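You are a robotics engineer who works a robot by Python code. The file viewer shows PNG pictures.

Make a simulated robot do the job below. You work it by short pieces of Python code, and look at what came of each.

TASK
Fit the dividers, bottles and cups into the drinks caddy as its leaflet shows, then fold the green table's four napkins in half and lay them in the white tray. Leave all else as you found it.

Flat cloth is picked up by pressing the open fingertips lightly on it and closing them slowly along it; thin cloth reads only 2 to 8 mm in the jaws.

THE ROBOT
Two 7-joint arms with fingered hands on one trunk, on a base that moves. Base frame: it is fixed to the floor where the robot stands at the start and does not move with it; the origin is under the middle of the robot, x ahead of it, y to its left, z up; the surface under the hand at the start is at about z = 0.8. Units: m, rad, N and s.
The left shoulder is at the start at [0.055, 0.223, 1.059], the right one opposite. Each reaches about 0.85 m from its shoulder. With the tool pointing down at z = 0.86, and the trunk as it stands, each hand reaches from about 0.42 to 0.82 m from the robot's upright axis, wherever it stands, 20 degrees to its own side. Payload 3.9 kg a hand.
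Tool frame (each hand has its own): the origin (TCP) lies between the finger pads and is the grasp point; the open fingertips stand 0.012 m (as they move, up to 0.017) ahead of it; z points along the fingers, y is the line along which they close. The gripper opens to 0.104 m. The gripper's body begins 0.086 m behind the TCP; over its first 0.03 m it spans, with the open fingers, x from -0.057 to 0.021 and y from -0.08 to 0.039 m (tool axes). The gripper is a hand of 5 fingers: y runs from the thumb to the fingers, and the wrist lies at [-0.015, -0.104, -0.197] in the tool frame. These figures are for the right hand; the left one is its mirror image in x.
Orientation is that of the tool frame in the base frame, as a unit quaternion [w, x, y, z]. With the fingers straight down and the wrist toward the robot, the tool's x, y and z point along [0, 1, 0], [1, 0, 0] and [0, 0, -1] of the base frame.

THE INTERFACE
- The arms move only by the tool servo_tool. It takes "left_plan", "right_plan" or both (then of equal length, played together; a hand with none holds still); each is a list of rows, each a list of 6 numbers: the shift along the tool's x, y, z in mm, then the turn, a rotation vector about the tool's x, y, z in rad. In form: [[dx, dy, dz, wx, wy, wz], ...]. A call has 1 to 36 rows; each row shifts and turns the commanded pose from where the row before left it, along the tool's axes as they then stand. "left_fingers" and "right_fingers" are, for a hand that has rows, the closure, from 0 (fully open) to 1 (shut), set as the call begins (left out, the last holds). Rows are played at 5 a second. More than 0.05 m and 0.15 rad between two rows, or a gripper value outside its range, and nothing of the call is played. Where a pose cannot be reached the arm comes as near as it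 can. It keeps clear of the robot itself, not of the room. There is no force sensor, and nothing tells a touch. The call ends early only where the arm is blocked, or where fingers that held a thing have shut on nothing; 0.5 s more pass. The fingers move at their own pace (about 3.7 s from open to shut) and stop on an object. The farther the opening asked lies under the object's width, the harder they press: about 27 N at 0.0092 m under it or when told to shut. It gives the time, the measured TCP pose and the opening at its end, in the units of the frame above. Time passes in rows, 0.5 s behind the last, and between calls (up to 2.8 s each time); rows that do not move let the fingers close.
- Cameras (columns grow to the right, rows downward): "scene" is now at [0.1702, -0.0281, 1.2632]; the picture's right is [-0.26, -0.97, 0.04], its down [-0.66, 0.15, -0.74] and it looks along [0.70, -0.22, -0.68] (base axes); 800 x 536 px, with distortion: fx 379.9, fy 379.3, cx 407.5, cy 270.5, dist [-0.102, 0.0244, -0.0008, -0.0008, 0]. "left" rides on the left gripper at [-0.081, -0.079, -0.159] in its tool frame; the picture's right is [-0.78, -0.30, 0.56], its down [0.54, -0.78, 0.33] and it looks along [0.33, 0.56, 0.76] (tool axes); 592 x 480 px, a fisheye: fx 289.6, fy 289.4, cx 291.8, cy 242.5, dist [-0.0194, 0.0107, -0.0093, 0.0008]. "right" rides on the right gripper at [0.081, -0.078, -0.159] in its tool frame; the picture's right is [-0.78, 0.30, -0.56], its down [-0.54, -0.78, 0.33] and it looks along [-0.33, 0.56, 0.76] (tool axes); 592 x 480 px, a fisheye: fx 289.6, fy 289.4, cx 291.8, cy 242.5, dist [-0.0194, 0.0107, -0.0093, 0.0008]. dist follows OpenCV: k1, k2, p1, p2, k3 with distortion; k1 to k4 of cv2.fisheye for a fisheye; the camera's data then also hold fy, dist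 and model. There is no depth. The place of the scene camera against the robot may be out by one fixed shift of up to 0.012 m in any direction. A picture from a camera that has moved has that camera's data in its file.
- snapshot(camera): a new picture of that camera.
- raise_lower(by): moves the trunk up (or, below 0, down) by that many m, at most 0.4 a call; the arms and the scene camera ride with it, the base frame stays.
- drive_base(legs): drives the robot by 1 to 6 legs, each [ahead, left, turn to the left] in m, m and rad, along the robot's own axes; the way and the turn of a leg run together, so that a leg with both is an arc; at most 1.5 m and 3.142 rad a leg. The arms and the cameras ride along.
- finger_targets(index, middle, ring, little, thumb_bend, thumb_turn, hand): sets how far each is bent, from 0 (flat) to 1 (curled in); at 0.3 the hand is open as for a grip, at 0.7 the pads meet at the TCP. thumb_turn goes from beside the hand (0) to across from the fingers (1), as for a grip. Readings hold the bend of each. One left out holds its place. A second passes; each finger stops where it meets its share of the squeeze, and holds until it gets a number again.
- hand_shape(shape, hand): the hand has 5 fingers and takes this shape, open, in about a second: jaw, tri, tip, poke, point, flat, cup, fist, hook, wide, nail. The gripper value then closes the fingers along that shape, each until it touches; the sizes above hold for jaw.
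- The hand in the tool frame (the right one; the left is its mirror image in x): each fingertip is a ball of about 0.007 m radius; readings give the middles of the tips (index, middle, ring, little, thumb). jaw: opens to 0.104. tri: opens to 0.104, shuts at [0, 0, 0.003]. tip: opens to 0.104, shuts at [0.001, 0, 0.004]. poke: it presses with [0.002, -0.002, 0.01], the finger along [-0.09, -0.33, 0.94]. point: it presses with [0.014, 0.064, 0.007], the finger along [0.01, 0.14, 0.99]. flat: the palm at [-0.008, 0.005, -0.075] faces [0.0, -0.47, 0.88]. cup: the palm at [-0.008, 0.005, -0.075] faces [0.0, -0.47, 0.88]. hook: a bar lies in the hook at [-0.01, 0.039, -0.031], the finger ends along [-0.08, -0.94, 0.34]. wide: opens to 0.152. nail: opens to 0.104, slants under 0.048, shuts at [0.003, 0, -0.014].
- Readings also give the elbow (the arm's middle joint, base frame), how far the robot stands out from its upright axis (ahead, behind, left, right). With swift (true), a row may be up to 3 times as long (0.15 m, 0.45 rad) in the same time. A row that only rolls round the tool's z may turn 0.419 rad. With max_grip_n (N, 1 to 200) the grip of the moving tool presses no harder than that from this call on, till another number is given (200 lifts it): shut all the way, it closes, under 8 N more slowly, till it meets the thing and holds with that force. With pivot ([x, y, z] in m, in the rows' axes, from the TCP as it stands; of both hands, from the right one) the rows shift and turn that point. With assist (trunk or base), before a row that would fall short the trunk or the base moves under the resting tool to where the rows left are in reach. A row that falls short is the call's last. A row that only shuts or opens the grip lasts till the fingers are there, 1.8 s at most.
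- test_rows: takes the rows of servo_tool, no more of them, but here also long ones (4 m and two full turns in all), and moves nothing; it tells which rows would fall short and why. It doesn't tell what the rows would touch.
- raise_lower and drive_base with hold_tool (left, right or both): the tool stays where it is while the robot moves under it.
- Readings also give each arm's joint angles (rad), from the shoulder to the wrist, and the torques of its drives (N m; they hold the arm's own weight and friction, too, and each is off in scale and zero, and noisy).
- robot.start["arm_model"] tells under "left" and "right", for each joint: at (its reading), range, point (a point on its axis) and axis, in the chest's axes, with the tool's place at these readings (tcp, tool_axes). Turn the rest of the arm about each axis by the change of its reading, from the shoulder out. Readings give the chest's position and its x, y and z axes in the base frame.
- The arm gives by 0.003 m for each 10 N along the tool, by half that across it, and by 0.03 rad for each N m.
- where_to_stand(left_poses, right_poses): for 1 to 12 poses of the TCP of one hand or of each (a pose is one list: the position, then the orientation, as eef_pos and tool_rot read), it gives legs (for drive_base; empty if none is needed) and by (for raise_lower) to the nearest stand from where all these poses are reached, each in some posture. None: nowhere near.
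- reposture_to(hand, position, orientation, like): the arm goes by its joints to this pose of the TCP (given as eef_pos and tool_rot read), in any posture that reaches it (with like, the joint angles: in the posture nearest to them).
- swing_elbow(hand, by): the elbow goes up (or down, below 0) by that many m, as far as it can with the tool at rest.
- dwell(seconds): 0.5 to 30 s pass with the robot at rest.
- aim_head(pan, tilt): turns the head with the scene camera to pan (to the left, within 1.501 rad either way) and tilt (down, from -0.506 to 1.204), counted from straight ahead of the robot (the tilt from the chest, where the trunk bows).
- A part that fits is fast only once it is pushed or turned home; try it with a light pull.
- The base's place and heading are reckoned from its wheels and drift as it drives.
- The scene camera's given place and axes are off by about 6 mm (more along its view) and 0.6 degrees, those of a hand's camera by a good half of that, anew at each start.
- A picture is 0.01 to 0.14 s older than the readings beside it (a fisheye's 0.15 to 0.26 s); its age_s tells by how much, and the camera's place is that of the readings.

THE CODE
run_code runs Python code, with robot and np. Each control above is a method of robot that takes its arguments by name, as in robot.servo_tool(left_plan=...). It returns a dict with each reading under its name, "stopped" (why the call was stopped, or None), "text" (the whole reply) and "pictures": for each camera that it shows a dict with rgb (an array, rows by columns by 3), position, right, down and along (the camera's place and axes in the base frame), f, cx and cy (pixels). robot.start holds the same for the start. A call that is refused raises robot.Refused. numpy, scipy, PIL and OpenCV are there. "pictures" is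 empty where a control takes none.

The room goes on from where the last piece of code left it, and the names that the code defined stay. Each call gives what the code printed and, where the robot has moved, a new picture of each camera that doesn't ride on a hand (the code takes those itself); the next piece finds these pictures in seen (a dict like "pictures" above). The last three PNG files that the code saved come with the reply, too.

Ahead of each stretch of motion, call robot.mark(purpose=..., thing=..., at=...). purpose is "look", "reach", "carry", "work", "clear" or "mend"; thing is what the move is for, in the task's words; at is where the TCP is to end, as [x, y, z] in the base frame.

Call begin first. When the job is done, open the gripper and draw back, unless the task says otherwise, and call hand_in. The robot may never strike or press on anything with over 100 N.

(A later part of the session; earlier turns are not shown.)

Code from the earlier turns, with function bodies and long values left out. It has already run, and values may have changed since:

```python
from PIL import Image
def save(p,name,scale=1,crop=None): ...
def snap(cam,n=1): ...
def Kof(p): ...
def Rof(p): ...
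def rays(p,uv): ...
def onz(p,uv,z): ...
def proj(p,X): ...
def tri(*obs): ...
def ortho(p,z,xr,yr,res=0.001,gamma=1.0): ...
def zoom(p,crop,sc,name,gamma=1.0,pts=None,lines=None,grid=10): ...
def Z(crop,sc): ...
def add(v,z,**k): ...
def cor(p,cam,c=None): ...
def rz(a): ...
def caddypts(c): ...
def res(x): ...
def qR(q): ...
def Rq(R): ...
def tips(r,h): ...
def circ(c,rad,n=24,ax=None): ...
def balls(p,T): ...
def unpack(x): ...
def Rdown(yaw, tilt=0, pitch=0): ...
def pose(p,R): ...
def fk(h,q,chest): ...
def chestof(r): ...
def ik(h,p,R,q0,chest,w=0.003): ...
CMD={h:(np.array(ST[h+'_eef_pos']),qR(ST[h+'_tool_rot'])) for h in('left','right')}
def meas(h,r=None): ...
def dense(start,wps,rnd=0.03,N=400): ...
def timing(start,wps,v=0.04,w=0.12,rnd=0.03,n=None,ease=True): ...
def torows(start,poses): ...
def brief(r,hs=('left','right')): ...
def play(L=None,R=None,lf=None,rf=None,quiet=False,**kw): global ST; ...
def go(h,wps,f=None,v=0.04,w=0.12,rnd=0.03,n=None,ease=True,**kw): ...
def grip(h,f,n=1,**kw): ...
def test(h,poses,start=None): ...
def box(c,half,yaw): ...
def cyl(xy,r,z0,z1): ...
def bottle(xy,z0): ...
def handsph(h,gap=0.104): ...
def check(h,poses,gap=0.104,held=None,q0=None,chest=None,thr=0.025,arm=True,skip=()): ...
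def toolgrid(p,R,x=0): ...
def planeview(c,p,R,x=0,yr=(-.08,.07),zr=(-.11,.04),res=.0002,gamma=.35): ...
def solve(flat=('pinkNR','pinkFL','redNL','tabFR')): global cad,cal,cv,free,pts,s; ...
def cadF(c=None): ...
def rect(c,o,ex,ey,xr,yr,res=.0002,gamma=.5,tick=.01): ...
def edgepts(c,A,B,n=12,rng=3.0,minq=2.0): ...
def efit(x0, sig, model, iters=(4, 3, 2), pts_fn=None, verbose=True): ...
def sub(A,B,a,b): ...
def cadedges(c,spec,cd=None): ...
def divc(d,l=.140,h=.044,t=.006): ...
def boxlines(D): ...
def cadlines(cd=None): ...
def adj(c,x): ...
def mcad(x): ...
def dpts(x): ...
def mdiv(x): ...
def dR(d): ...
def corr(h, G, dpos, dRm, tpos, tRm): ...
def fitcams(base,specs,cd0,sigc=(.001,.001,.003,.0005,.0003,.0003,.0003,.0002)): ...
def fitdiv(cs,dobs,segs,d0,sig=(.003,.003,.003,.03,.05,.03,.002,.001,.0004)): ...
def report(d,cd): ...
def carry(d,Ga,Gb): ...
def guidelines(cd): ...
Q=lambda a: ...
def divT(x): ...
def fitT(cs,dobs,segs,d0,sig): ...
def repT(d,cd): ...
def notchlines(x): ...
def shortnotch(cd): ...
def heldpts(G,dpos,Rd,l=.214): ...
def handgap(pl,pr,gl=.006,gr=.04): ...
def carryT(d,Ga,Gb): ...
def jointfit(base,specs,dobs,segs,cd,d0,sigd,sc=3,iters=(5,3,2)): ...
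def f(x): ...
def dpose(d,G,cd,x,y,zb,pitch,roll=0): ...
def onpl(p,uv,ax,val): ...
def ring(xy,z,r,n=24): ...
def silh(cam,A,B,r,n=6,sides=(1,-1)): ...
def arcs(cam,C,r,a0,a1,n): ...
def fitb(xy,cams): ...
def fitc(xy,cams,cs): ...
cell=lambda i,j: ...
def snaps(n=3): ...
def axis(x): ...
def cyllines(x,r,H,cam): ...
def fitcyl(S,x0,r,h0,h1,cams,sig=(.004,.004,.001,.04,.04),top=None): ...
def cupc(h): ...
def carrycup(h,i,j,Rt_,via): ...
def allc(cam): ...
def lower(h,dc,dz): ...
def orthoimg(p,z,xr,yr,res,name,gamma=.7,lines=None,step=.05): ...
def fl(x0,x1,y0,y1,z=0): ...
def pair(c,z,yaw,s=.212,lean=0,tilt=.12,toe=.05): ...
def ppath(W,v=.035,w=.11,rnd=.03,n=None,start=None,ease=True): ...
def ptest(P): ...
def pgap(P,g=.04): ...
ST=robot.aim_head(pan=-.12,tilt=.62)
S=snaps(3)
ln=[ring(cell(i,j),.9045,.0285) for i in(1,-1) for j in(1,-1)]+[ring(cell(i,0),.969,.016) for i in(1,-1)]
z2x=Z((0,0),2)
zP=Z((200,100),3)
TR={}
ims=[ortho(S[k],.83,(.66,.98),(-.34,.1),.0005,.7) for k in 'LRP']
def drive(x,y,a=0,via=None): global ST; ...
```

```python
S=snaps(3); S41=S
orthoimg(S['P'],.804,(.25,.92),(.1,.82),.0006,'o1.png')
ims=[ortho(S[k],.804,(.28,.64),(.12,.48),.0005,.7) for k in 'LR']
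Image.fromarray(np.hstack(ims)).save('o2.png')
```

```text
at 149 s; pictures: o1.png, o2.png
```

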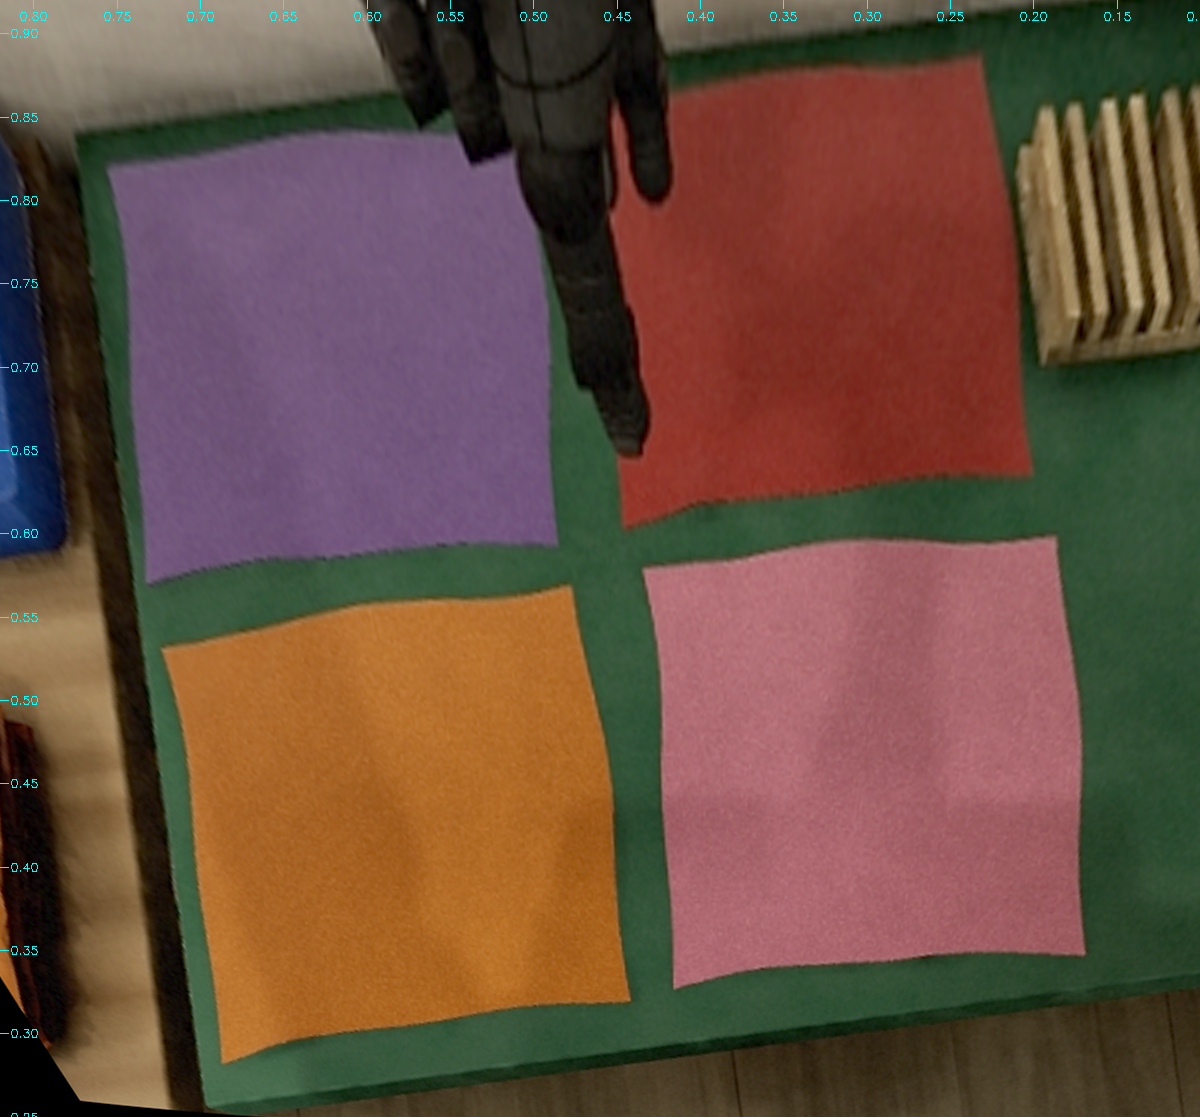

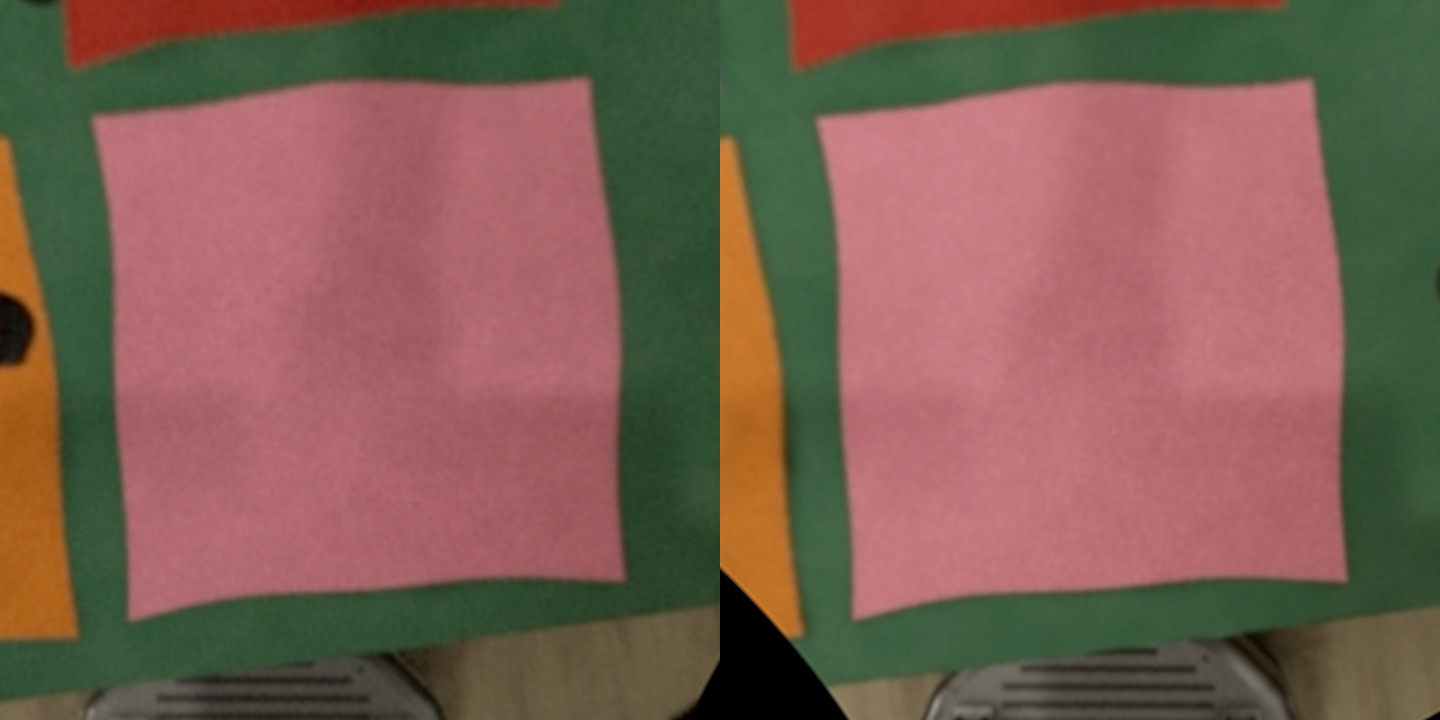

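```python
def off(x,d=(.0013,-.0016,0)): return {h:(x[h][0]+np.array(d),x[h][1]) for h in x}
def pplay(P,**kw): return play(L=P['left'],R=P['right'],**kw)
def pcat(*Ps): return {h:sum([list(P[h]) for P in Ps],[]) for h in('left','right')}
def last(P): return {h:P[h][-1] for h in P}
nc=np.array([.4644,.2955]); ny=.08
A=off(pair(nc,.823,ny,lean=.02)); B=off(pair(nc,.8125,ny,lean=.02))
P=pcat(ppath([A],v=.035),ppath([B],n=3,ease=False,start=A))
print(ptest(P)[:60],pgap(P,.05))
robot.mark(purpose='reach',thing='pink napkin',at=[float(x) for x in B['left'][0]])
pplay(P,lf=.52,rf=.52,max_grip_n=10)
for h in('left','right'): print(np.round(tips(ST,h)[[0,1,4]],4).tolist(),ST[h+'_fingertips'])
```

```text
every row is in reach
left fingertips at the last pose, as n 0.0368
left pos [0.4551 0.4032 0.8151] err mm [-2.1  3.6  2.6] rot err [ 0.003  0.002 -0.001] gap 0.0499 elbow [0.3349, 0.697, 1.166] 
   q [2.128, 0.396, -2.169, 2.147, 0.899, -1.1, 2.075] tq [15.11, -0.36, 3.98, -1.18, -0.73, -0.28, -0.19]
right pos [0.4744 0.1905 0.8148] err mm [0.2 2.3 2.3] rot err [-0.007 -0.003  0.003] gap 0.0495 elbow [0.251, -0.089, 1.167] 
   q [-0.86, 2.325, 0.714, 2.175, 0.836, -0.73, 1.62] tq [12.6, 2.65, 5.65, -1.3, -0.51, 0.2, -0.01]
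[[0.4872, 0.3949, 0.8132], [0.4866, 0.4129, 0.811], [0.4227, 0.4014, 0.8117]] [[-0.0089, 0.0318, 0.0035], [0.0092, 0.0317, 0.0036], [0.0254, -0.007, -0.0549], [0.036, -0.0079, -0.0611], [-0.0005, -0.0325, 0.0029]]
[[0.5055, 0.2038, 0.8124], [0.5076, 0.1859, 0.8113], [0.4415, 0.1863, 0.8118]] [[0.0086, 0.0325, 0.0041], [-0.0094, 0.0322, 0.0032], [-0.0251, -0.0066, -0.055], [-0.0358, -0.0077, -0.0625], [0.0, -0.0332, 0.0023]]
at 152 s; pictures: scene
```

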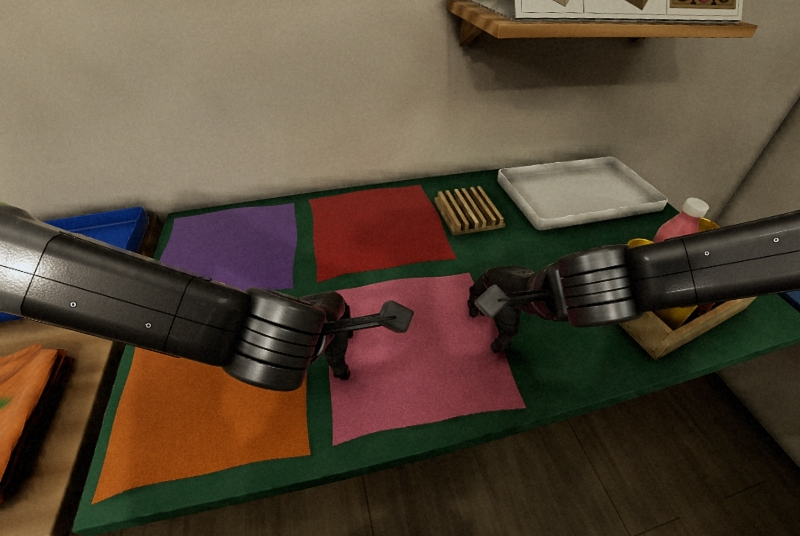

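```python
S=snaps(3)
zoom(S['L'],(200,190,420,400),5,'L.png',.6,pts=tips(ST,'left'))
zoom(S['R'],(172,190,392,400),5,'R.png',.6,pts=tips(ST,'right'))
zoom(S['P'],(290,250,560,460),5,'P.png',.6)
```

```text
at 152 s; pictures: L.png, R.png, P.png
```

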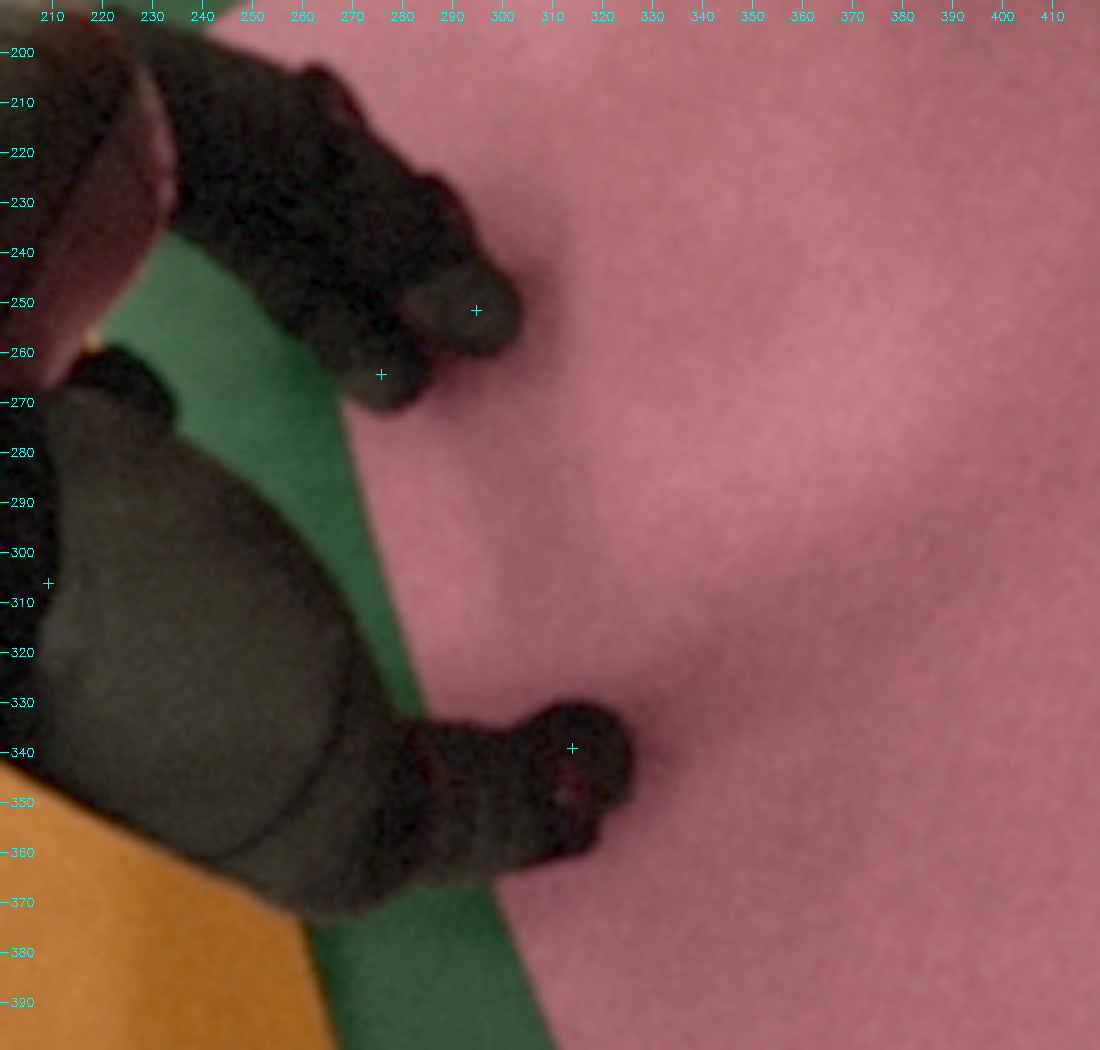

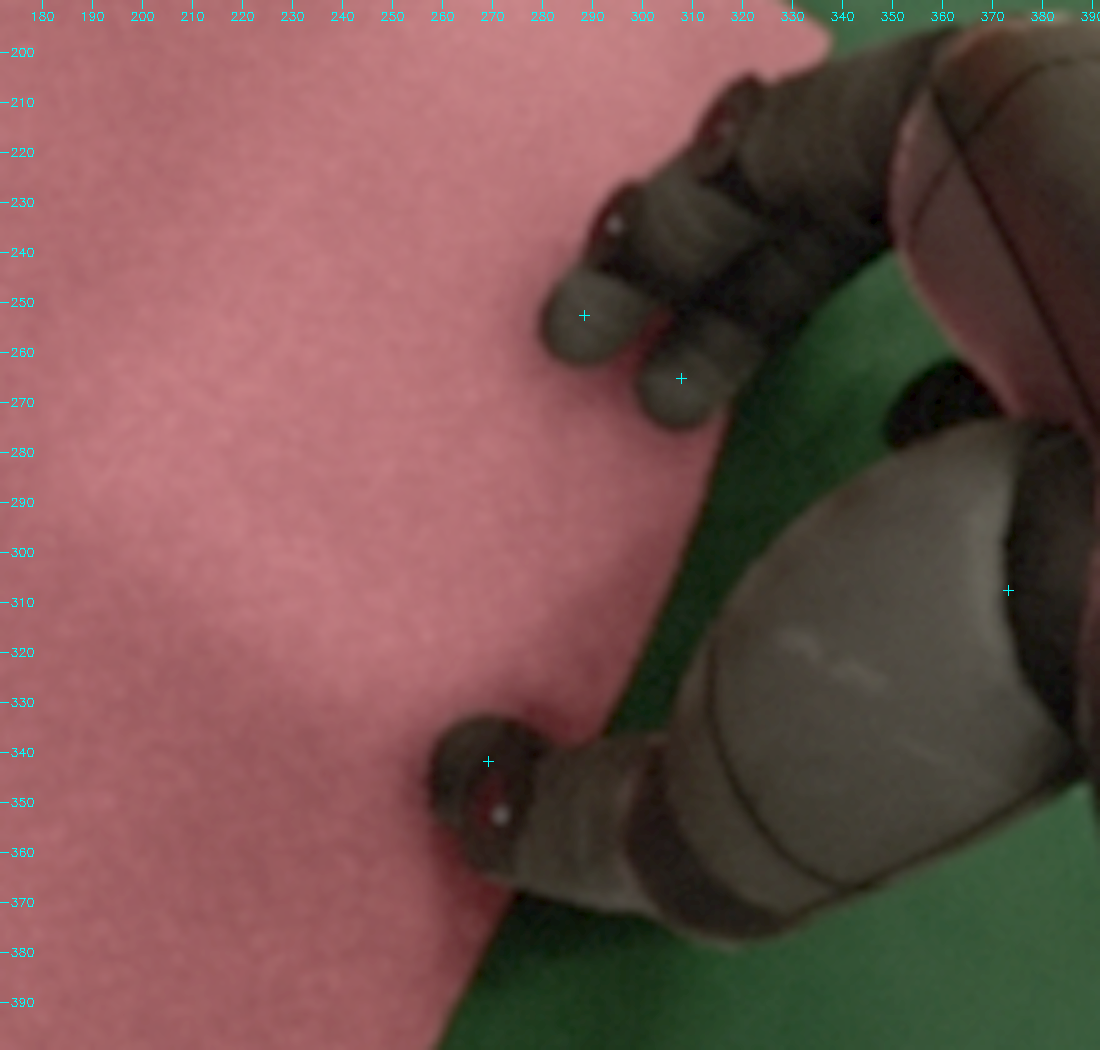

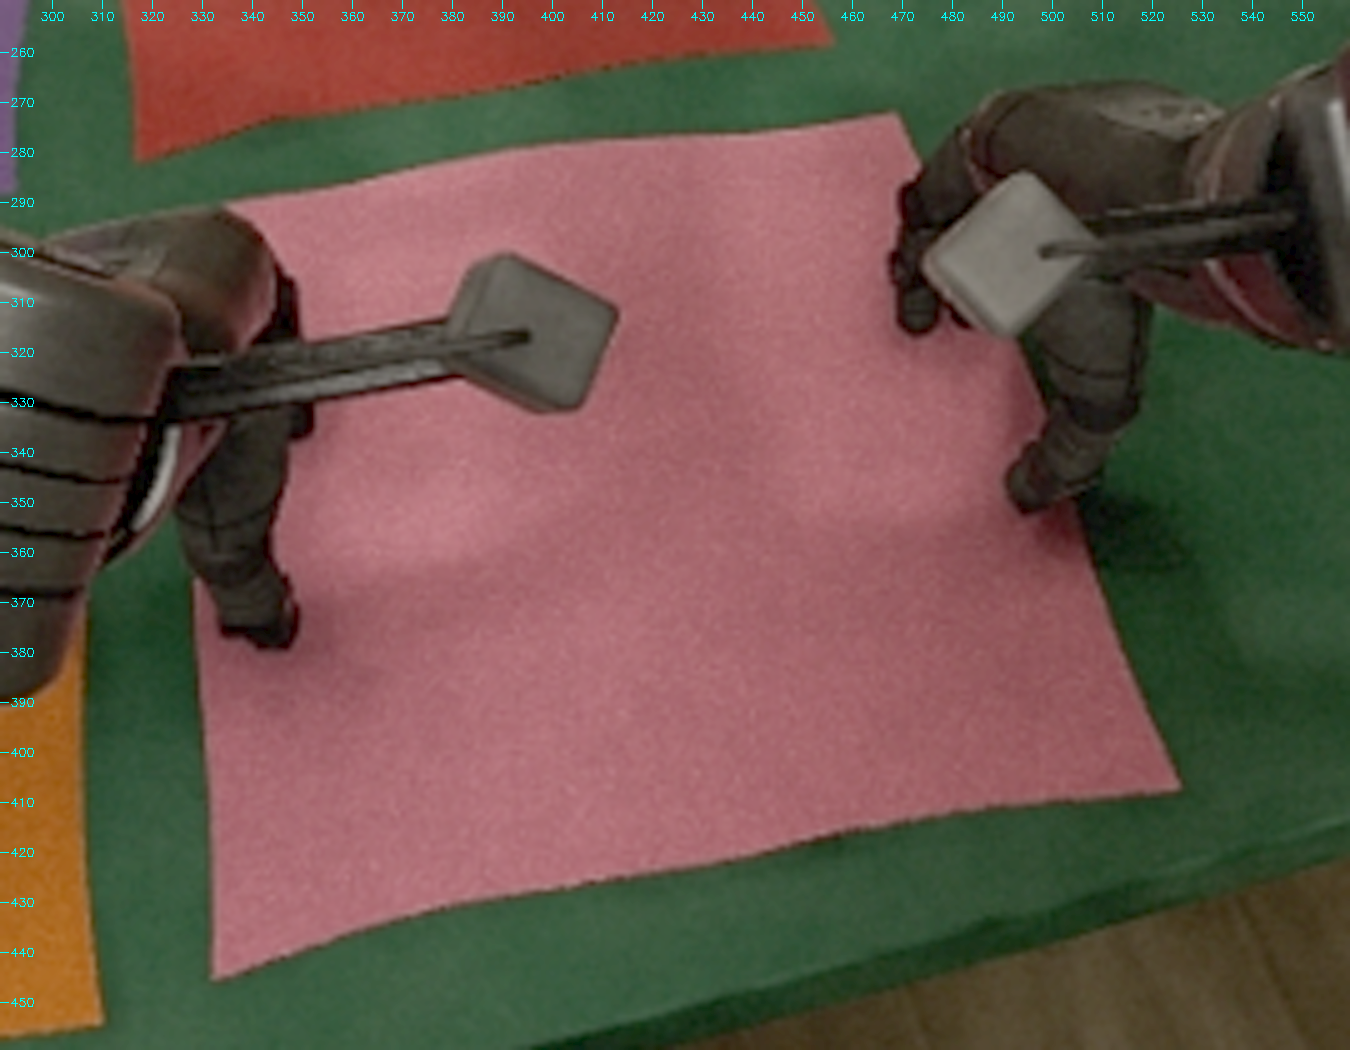

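```python
B={h:(CMD[h][0]+[0,0,-.002],CMD[h][1]) for h in CMD}
robot.mark(purpose='work',thing='pink napkin',at=[float(x) for x in B['left'][0]])
pplay({h:[B[h]] for h in B})
for h in('left','right'): print(np.round(tips(ST,h)[[0,1,4]],4).tolist(),ST[h+'_fingertips'])
```

```text
left pos [0.455  0.4028 0.813 ] err mm [-2.2  3.2  2.5] rot err [ 0.001  0.003 -0.002] gap 0.0501 elbow [0.336, 0.697, 1.165] 
   q [2.122, 0.394, -2.171, 2.145, 0.892, -1.101, 2.079] tq [15.32, 0.82, 3.42, -0.67, -0.81, -0.38, -0.18]
right pos [0.4743 0.1901 0.8132] err mm [0.1 1.9 2.7] rot err [-0.007 -0.003  0.003] gap 0.0497 elbow [0.251, -0.09, 1.165] 
   q [-0.866, 2.323, 0.714, 2.175, 0.827, -0.73, 1.623] tq [12.33, 2.58, 5.55, -0.76, -0.65, 0.15, -0.01]
[[0.4871, 0.3944, 0.8111], [0.4865, 0.4124, 0.8089], [0.4226, 0.4011, 0.8096]] [[-0.0089, 0.0318, 0.0035], [0.0092, 0.0317, 0.0036], [0.0254, -0.007, -0.0549], [0.036, -0.0079, -0.0611], [-0.0005, -0.0325, 0.0029]]
[[0.5054, 0.2034, 0.8108], [0.5075, 0.1855, 0.8097], [0.4414, 0.1859, 0.8102]] [[0.0086, 0.0325, 0.0041], [-0.0094, 0.0322, 0.0032], [-0.0251, -0.0066, -0.055], [-0.0358, -0.0077, -0.0625], [0.0, -0.0332, 0.0023]]
at 153 s; pictures: scene
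```

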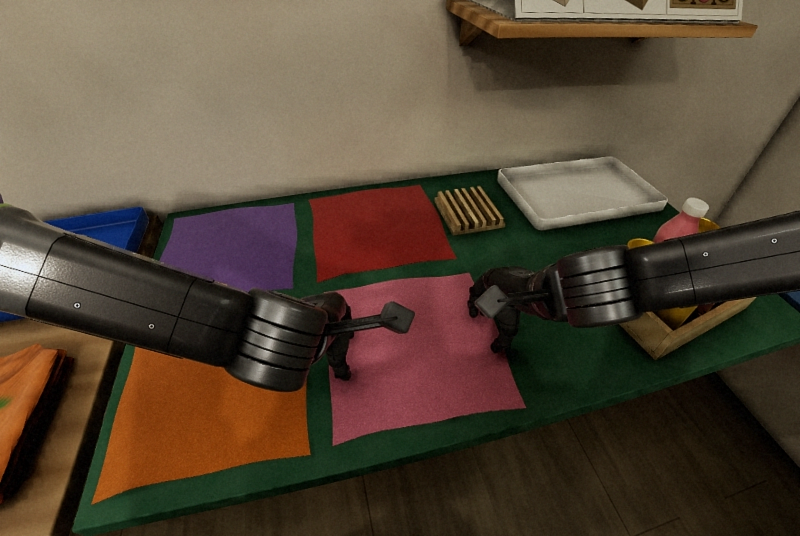

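```python
B={h:(CMD[h][0]+[0,0,-.0015],CMD[h][1]) for h in CMD}
pplay({h:[B[h]] for h in B})
for h in('left','right'): print(np.round(tips(ST,h)[[0,1,4]],4).tolist(),ST[h+'_fingertips'])
```

```text
left pos [0.4549 0.4028 0.8129] err mm [-2.3  3.2  3.9] rot err [ 0.001  0.003 -0.002] gap 0.0501 elbow [0.336, 0.697, 1.164] 
   q [2.121, 0.394, -2.171, 2.145, 0.892, -1.1, 2.079] tq [14.62, 0.69, 2.6, -0.66, -0.58, -0.42, -0.25]
right pos [0.4743 0.1905 0.8128] err mm [0.1 2.3 3.8] rot err [-0.007 -0.003  0.005] gap 0.0497 elbow [0.252, -0.089, 1.165] 
   q [-0.869, 2.325, 0.716, 2.173, 0.824, -0.731, 1.627] tq [11.47, 3.57, 5.31, -0.84, -0.38, 0.11, 0.08]
[[0.487, 0.3944, 0.811], [0.4864, 0.4124, 0.8088], [0.4225, 0.4011, 0.8095]] [[-0.0089, 0.0318, 0.0035], [0.0092, 0.0317, 0.0036], [0.0254, -0.007, -0.0549], [0.036, -0.0079, -0.0611], [-0.0005, -0.0325, 0.0029]]
[[0.5054, 0.2038, 0.8104], [0.5075, 0.1859, 0.8093], [0.4414, 0.1863, 0.8098]] [[0.0086, 0.0325, 0.0041], [-0.0094, 0.0322, 0.0032], [-0.0251, -0.0066, -0.055], [-0.0358, -0.0077, -0.0625], [0.0, -0.0332, 0.0023]]
at 153 s; pictures: scene
```

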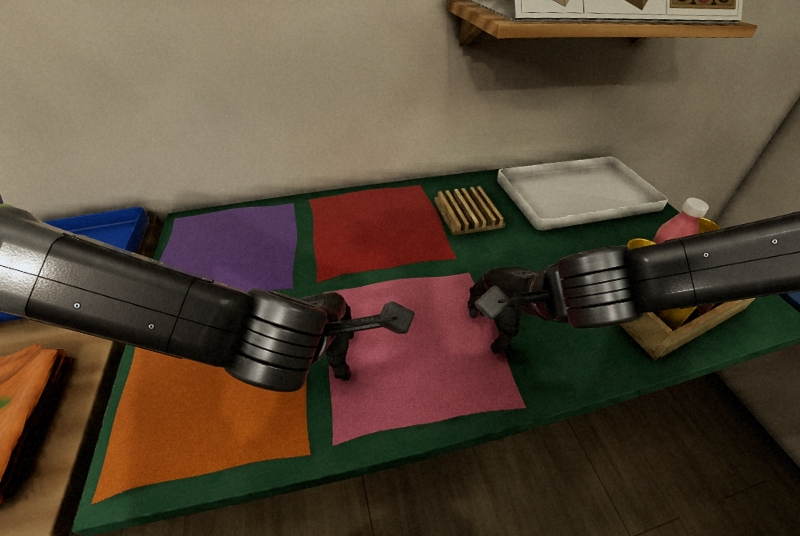

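```python
robot.mark(purpose='work',thing='pink napkin',at=[float(x) for x in CMD['left'][0]])
pplay({h:[CMD[h]]*3 for h in CMD},lf=1.0,rf=1.0,max_grip_n=7)
for h in('left','right'): print(np.round(tips(ST,h)[[0,1,4]],4).tolist(),ST[h+'_fingertips'])
```

```text
left pos [0.4548 0.403  0.8126] err mm [-2.4  3.4  3.6] rot err [ 0.001  0.003 -0.002] gap 0.0001 elbow [0.337, 0.697, 1.164] 
   q [2.121, 0.394, -2.171, 2.143, 0.892, -1.101, 2.077] tq [14.21, -0.31, 2.55, -0.81, -0.47, -0.3, -0.2]
right pos [0.474  0.1904 0.8121] err mm [-0.2  2.2  3.1] rot err [-0.007 -0.003  0.003] gap 0.003 elbow [0.252, -0.089, 1.165] 
   q [-0.871, 2.325, 0.716, 2.173, 0.824, -0.73, 1.625] tq [11.85, 3.44, 5.34, -1.33, -0.61, -0.07, 0.02]
[[0.4531, 0.3945, 0.8107], [0.4524, 0.4116, 0.8086], [0.4388, 0.4009, 0.8092]] [[-0.0082, -0.002, 0.0029], [0.0091, -0.0022, 0.0029], [0.024, -0.0065, -0.0631], [0.0368, -0.0078, -0.0692], [-0.0013, -0.0161, 0.0033]]
[[0.4713, 0.2001, 0.8101], [0.4917, 0.1856, 0.8098], [0.4678, 0.189, 0.8097]] [[0.0097, -0.0014, 0.0031], [-0.0074, 0.0168, 0.0018], [-0.0255, -0.0068, -0.0646], [-0.0376, -0.0062, -0.0707], [-0.0008, -0.0064, 0.0022]]
at 157 s; pictures: scene
```

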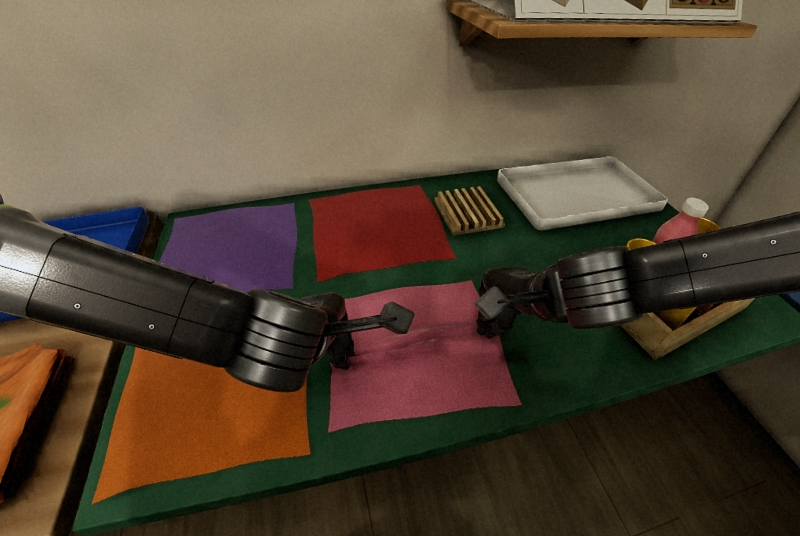

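```python
S=snaps(3)
zoom(S['L'],(180,120,560,460),3,'L.png',.6)
zoom(S['R'],(32,120,412,460),3,'R.png',.6)
zoom(S['P'],(290,250,560,460),5,'P.png',.6)
```

```text
at 157 s; pictures: L.png, R.png, P.png
```

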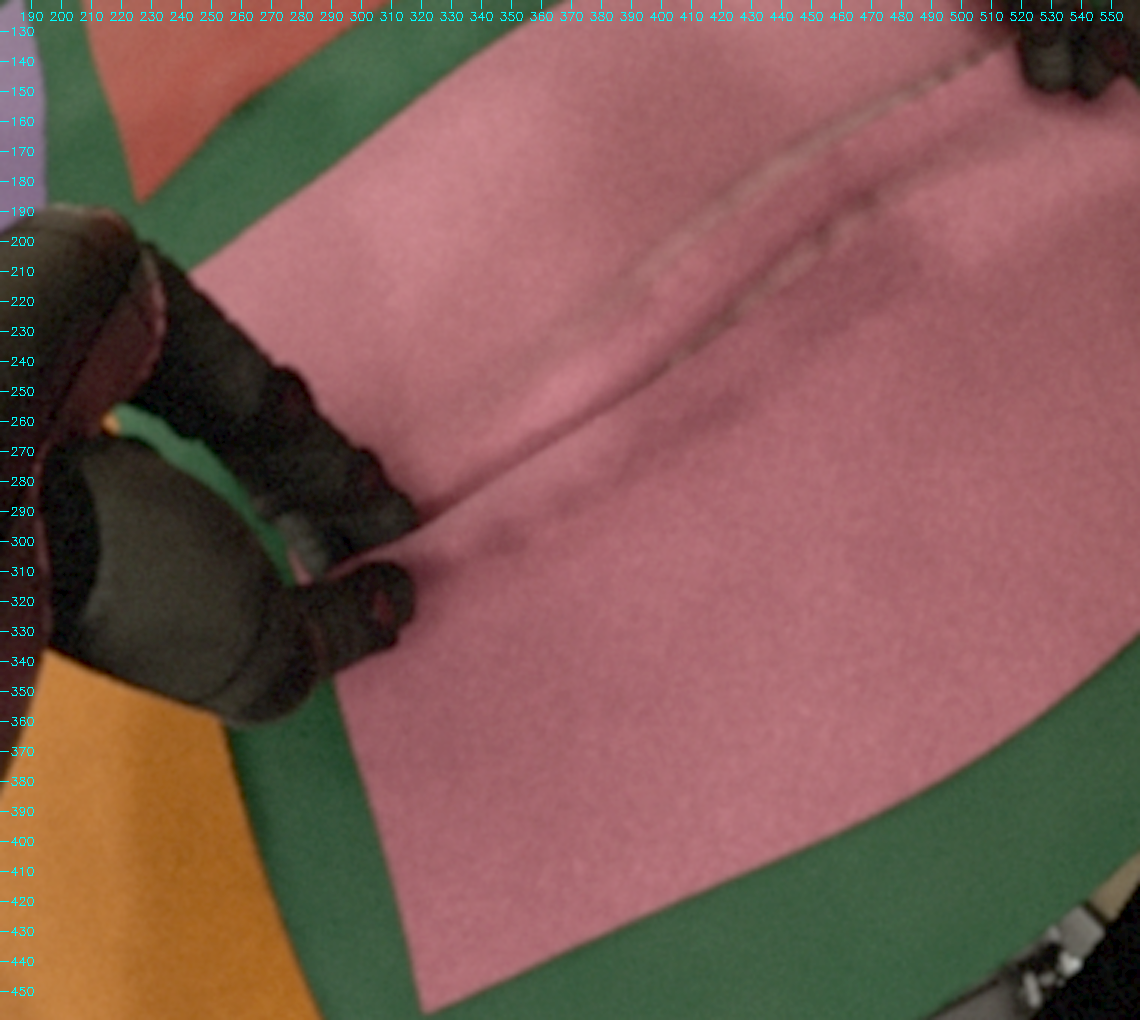

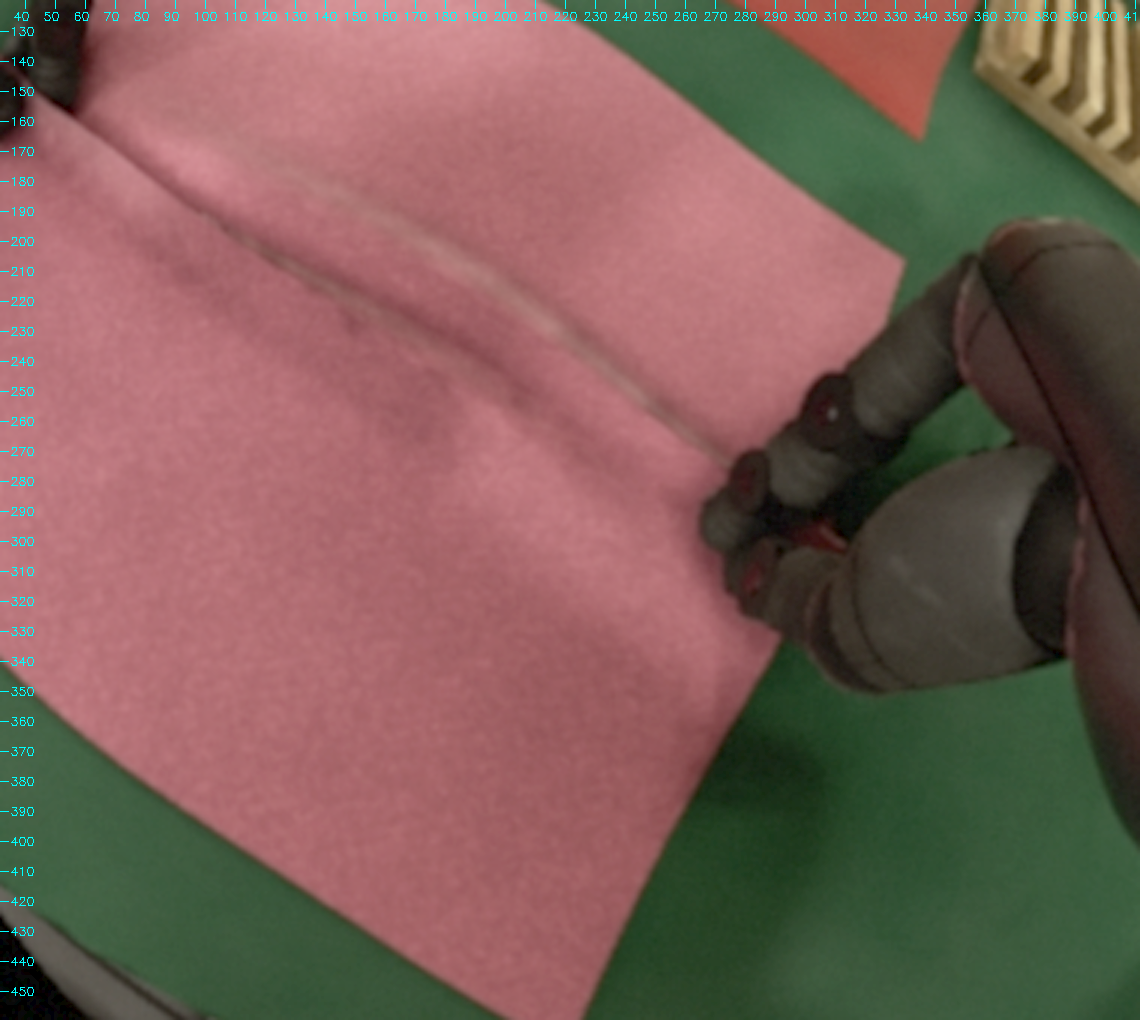

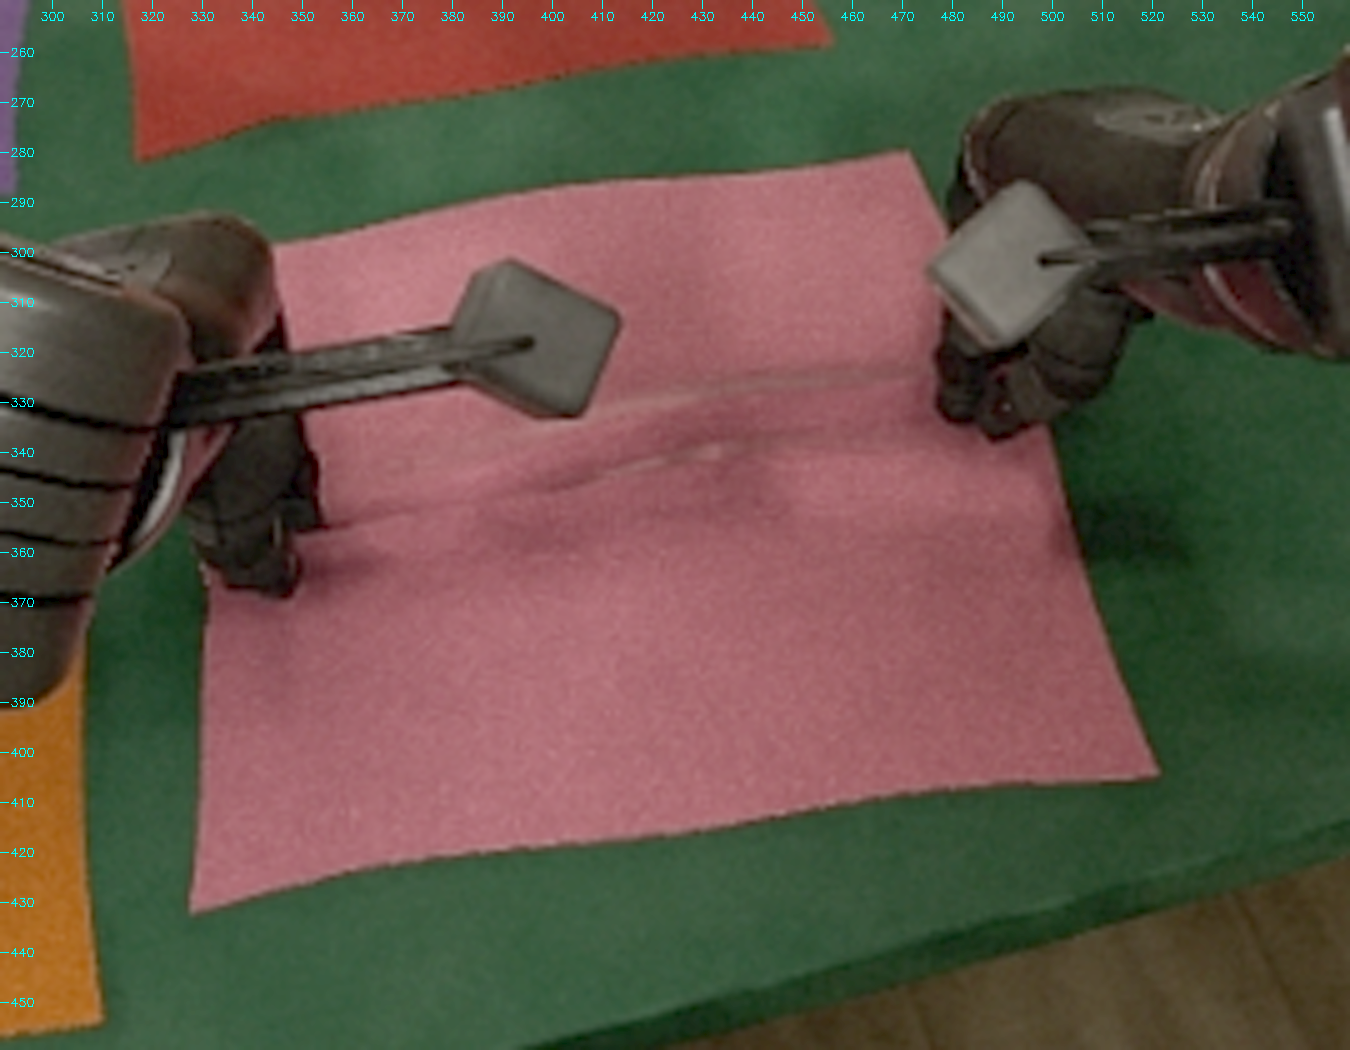

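```python
ims=[ortho(S[k],.804,(.30,.62),(.13,.47),.0004,.7) for k in 'LR']
Image.fromarray(np.hstack(ims)).save('o2.png')
orthoimg(S['P'],.804,(.30,.62),(.13,.47),.0004,'o1.png',step=.02)
zoom(S['R'],(230,240,350,350),9,'R.png',.45,pts=tips(ST,'right'))
print(ST['left_bend'],ST['right_bend'])
```

```text
[0.71, 0.72, 1.0, 1.0, 0.63, 1.0] [0.71, 0.63, 1.0, 1.0, 0.71, 1.0]
at 157 s; pictures: o2.png, o1.png, R.png
```

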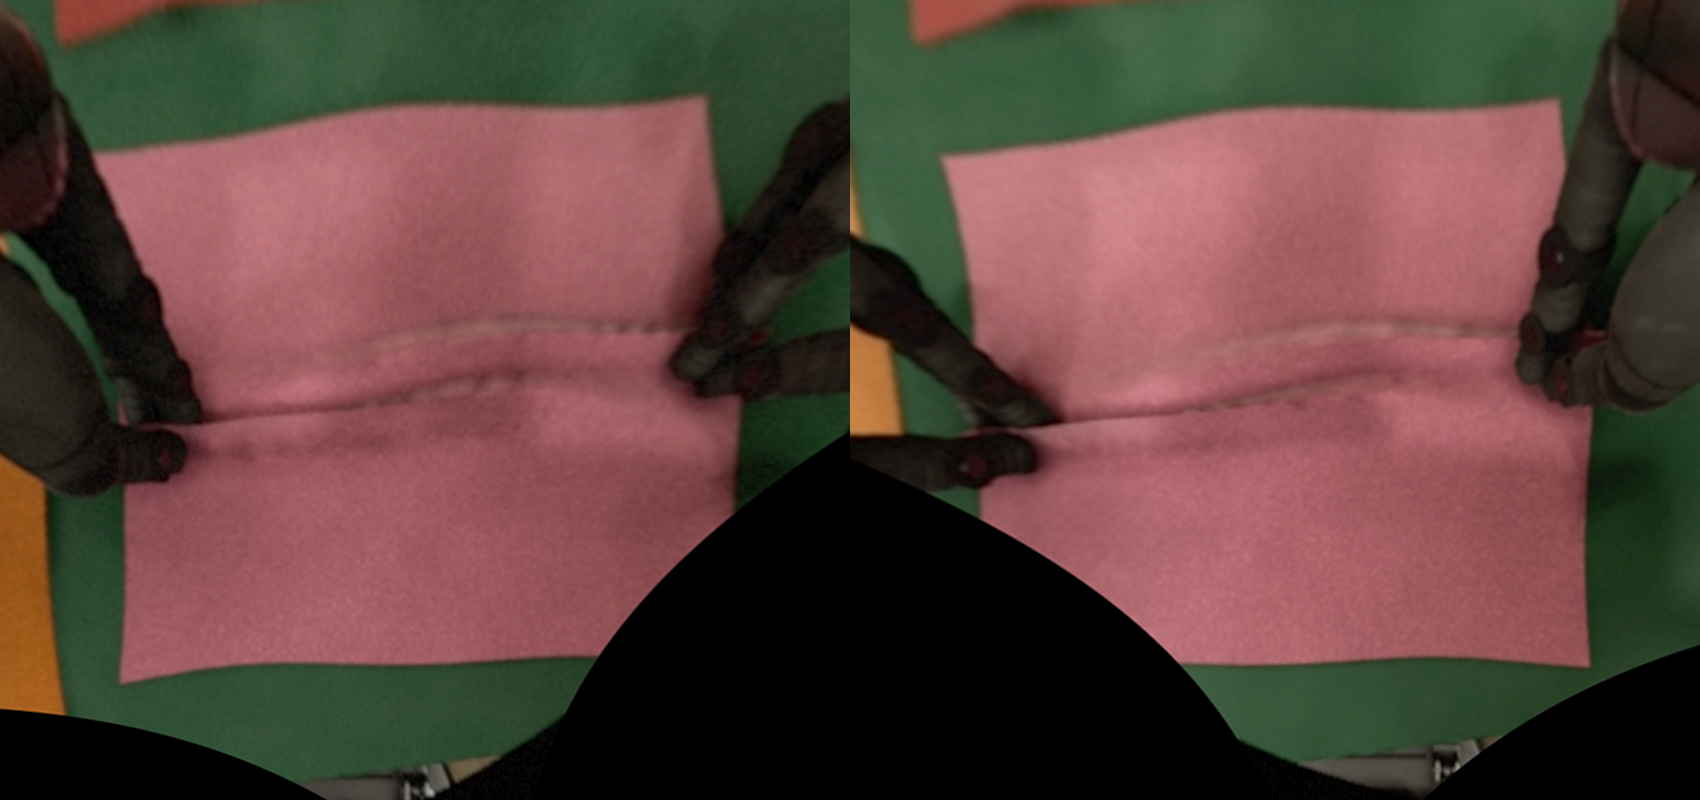

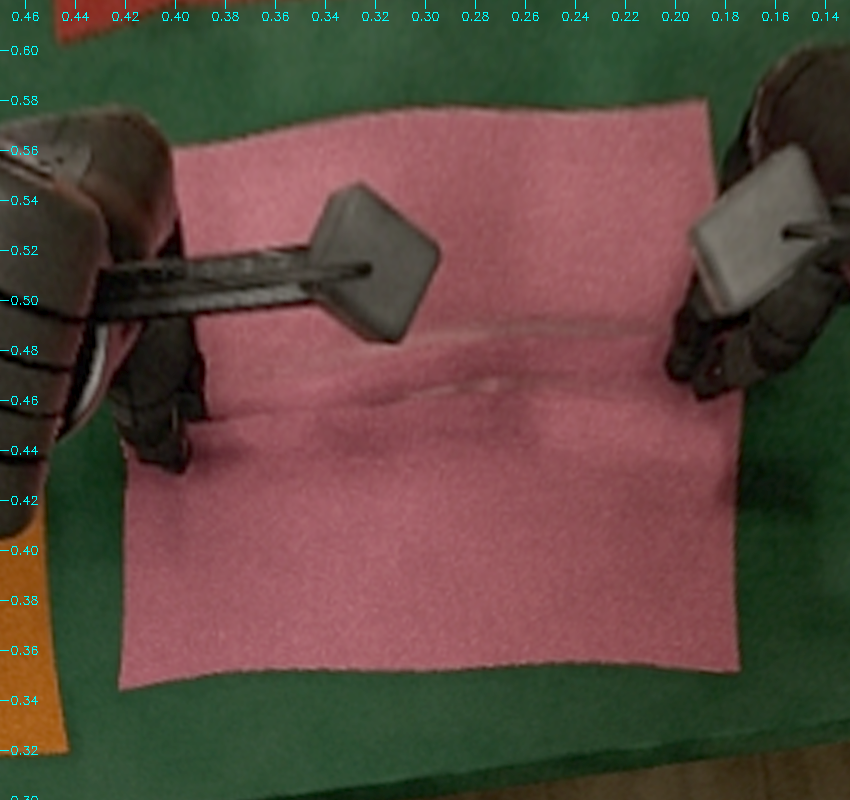

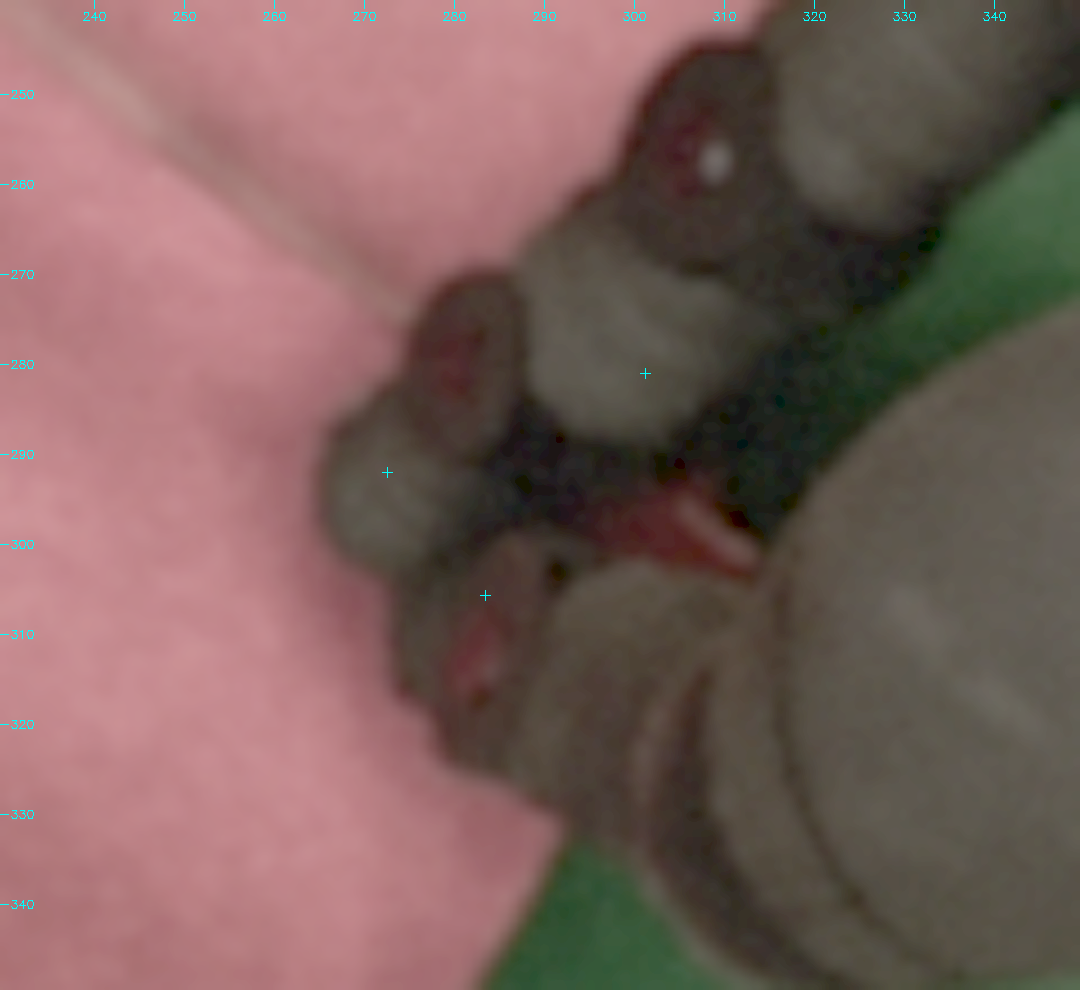

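```python
p,R=CMD['right']
Rn=pair(nc,.81,ny,lean=.035,tilt=.04,toe=.08)['right'][1]
print(handgap(CMD['left'],(p,Rn),.01,.03))
robot.mark(purpose='mend',thing='pink napkin',at=[float(x) for x in p])
play(R=[(p+[0,0,.008],R)]+timing((p+[0,0,.008],R),[(p+[0,0,.012],Rn)],n=4,ease=False),rf=.67,max_grip_n=14)
play(R=[(p+[0,0,.005],Rn),(p+[0,0,.001],Rn),(p+[0,0,-.0005],Rn)])
print(np.round(tips(ST,'right')[[0,1,4]],4).tolist(),ST['right_fingertips'])
```

```text
(np.float64(0.026), 'cam', 'cam')
right pos [0.4737 0.1909 0.8235] err mm [-0.5  2.7  2.5] rot err [-0.003 -0.002  0.005] gap 0.0354 elbow [0.255, -0.08, 1.179] 
   q [-0.827, 2.367, 0.71, 2.194, 0.84, -0.784, 1.602] tq [12.43, 3.05, 6.0, -1.02, -0.69, -0.02, 0.09]
right pos [0.474  0.1908 0.8135] err mm [-0.2  2.6  5. ] rot err [-0.002 -0.001  0.005] gap 0.0341 elbow [0.259, -0.079, 1.172] 
   q [-0.86, 2.368, 0.712, 2.185, 0.801, -0.782, 1.621] tq [10.41, 3.72, 3.41, -0.89, -0.27, 0.12, -0.06]
[[0.4971, 0.204, 0.8109], [0.5, 0.1865, 0.8104], [0.4483, 0.1854, 0.8093]] [[0.0091, 0.0248, 0.0038], [-0.0086, 0.0248, 0.0037], [-0.0248, -0.0075, -0.0544], [-0.0356, -0.0083, -0.0614], [-0.0012, -0.0264, 0.0032]]
at 159 s; pictures: scene
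```

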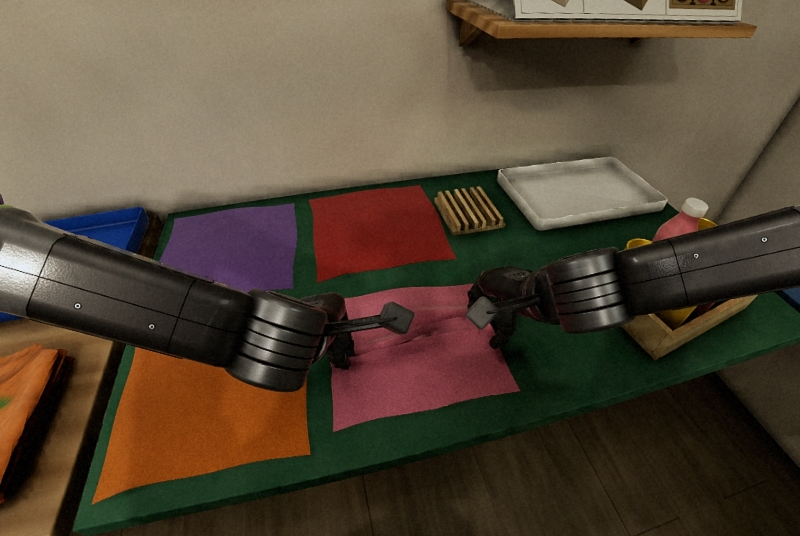

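```python
S=snaps(3)
ims=[ortho(S[k],.804,(.30,.62),(.13,.47),.0004,.7) for k in 'LR']
Image.fromarray(np.hstack(ims)).save('o2.png')
zoom(S['R'],(200,220,370,370),7,'R.png',.5,pts=tips(ST,'right'))
```

```text
at 159 s; pictures: o2.png, R.png
```

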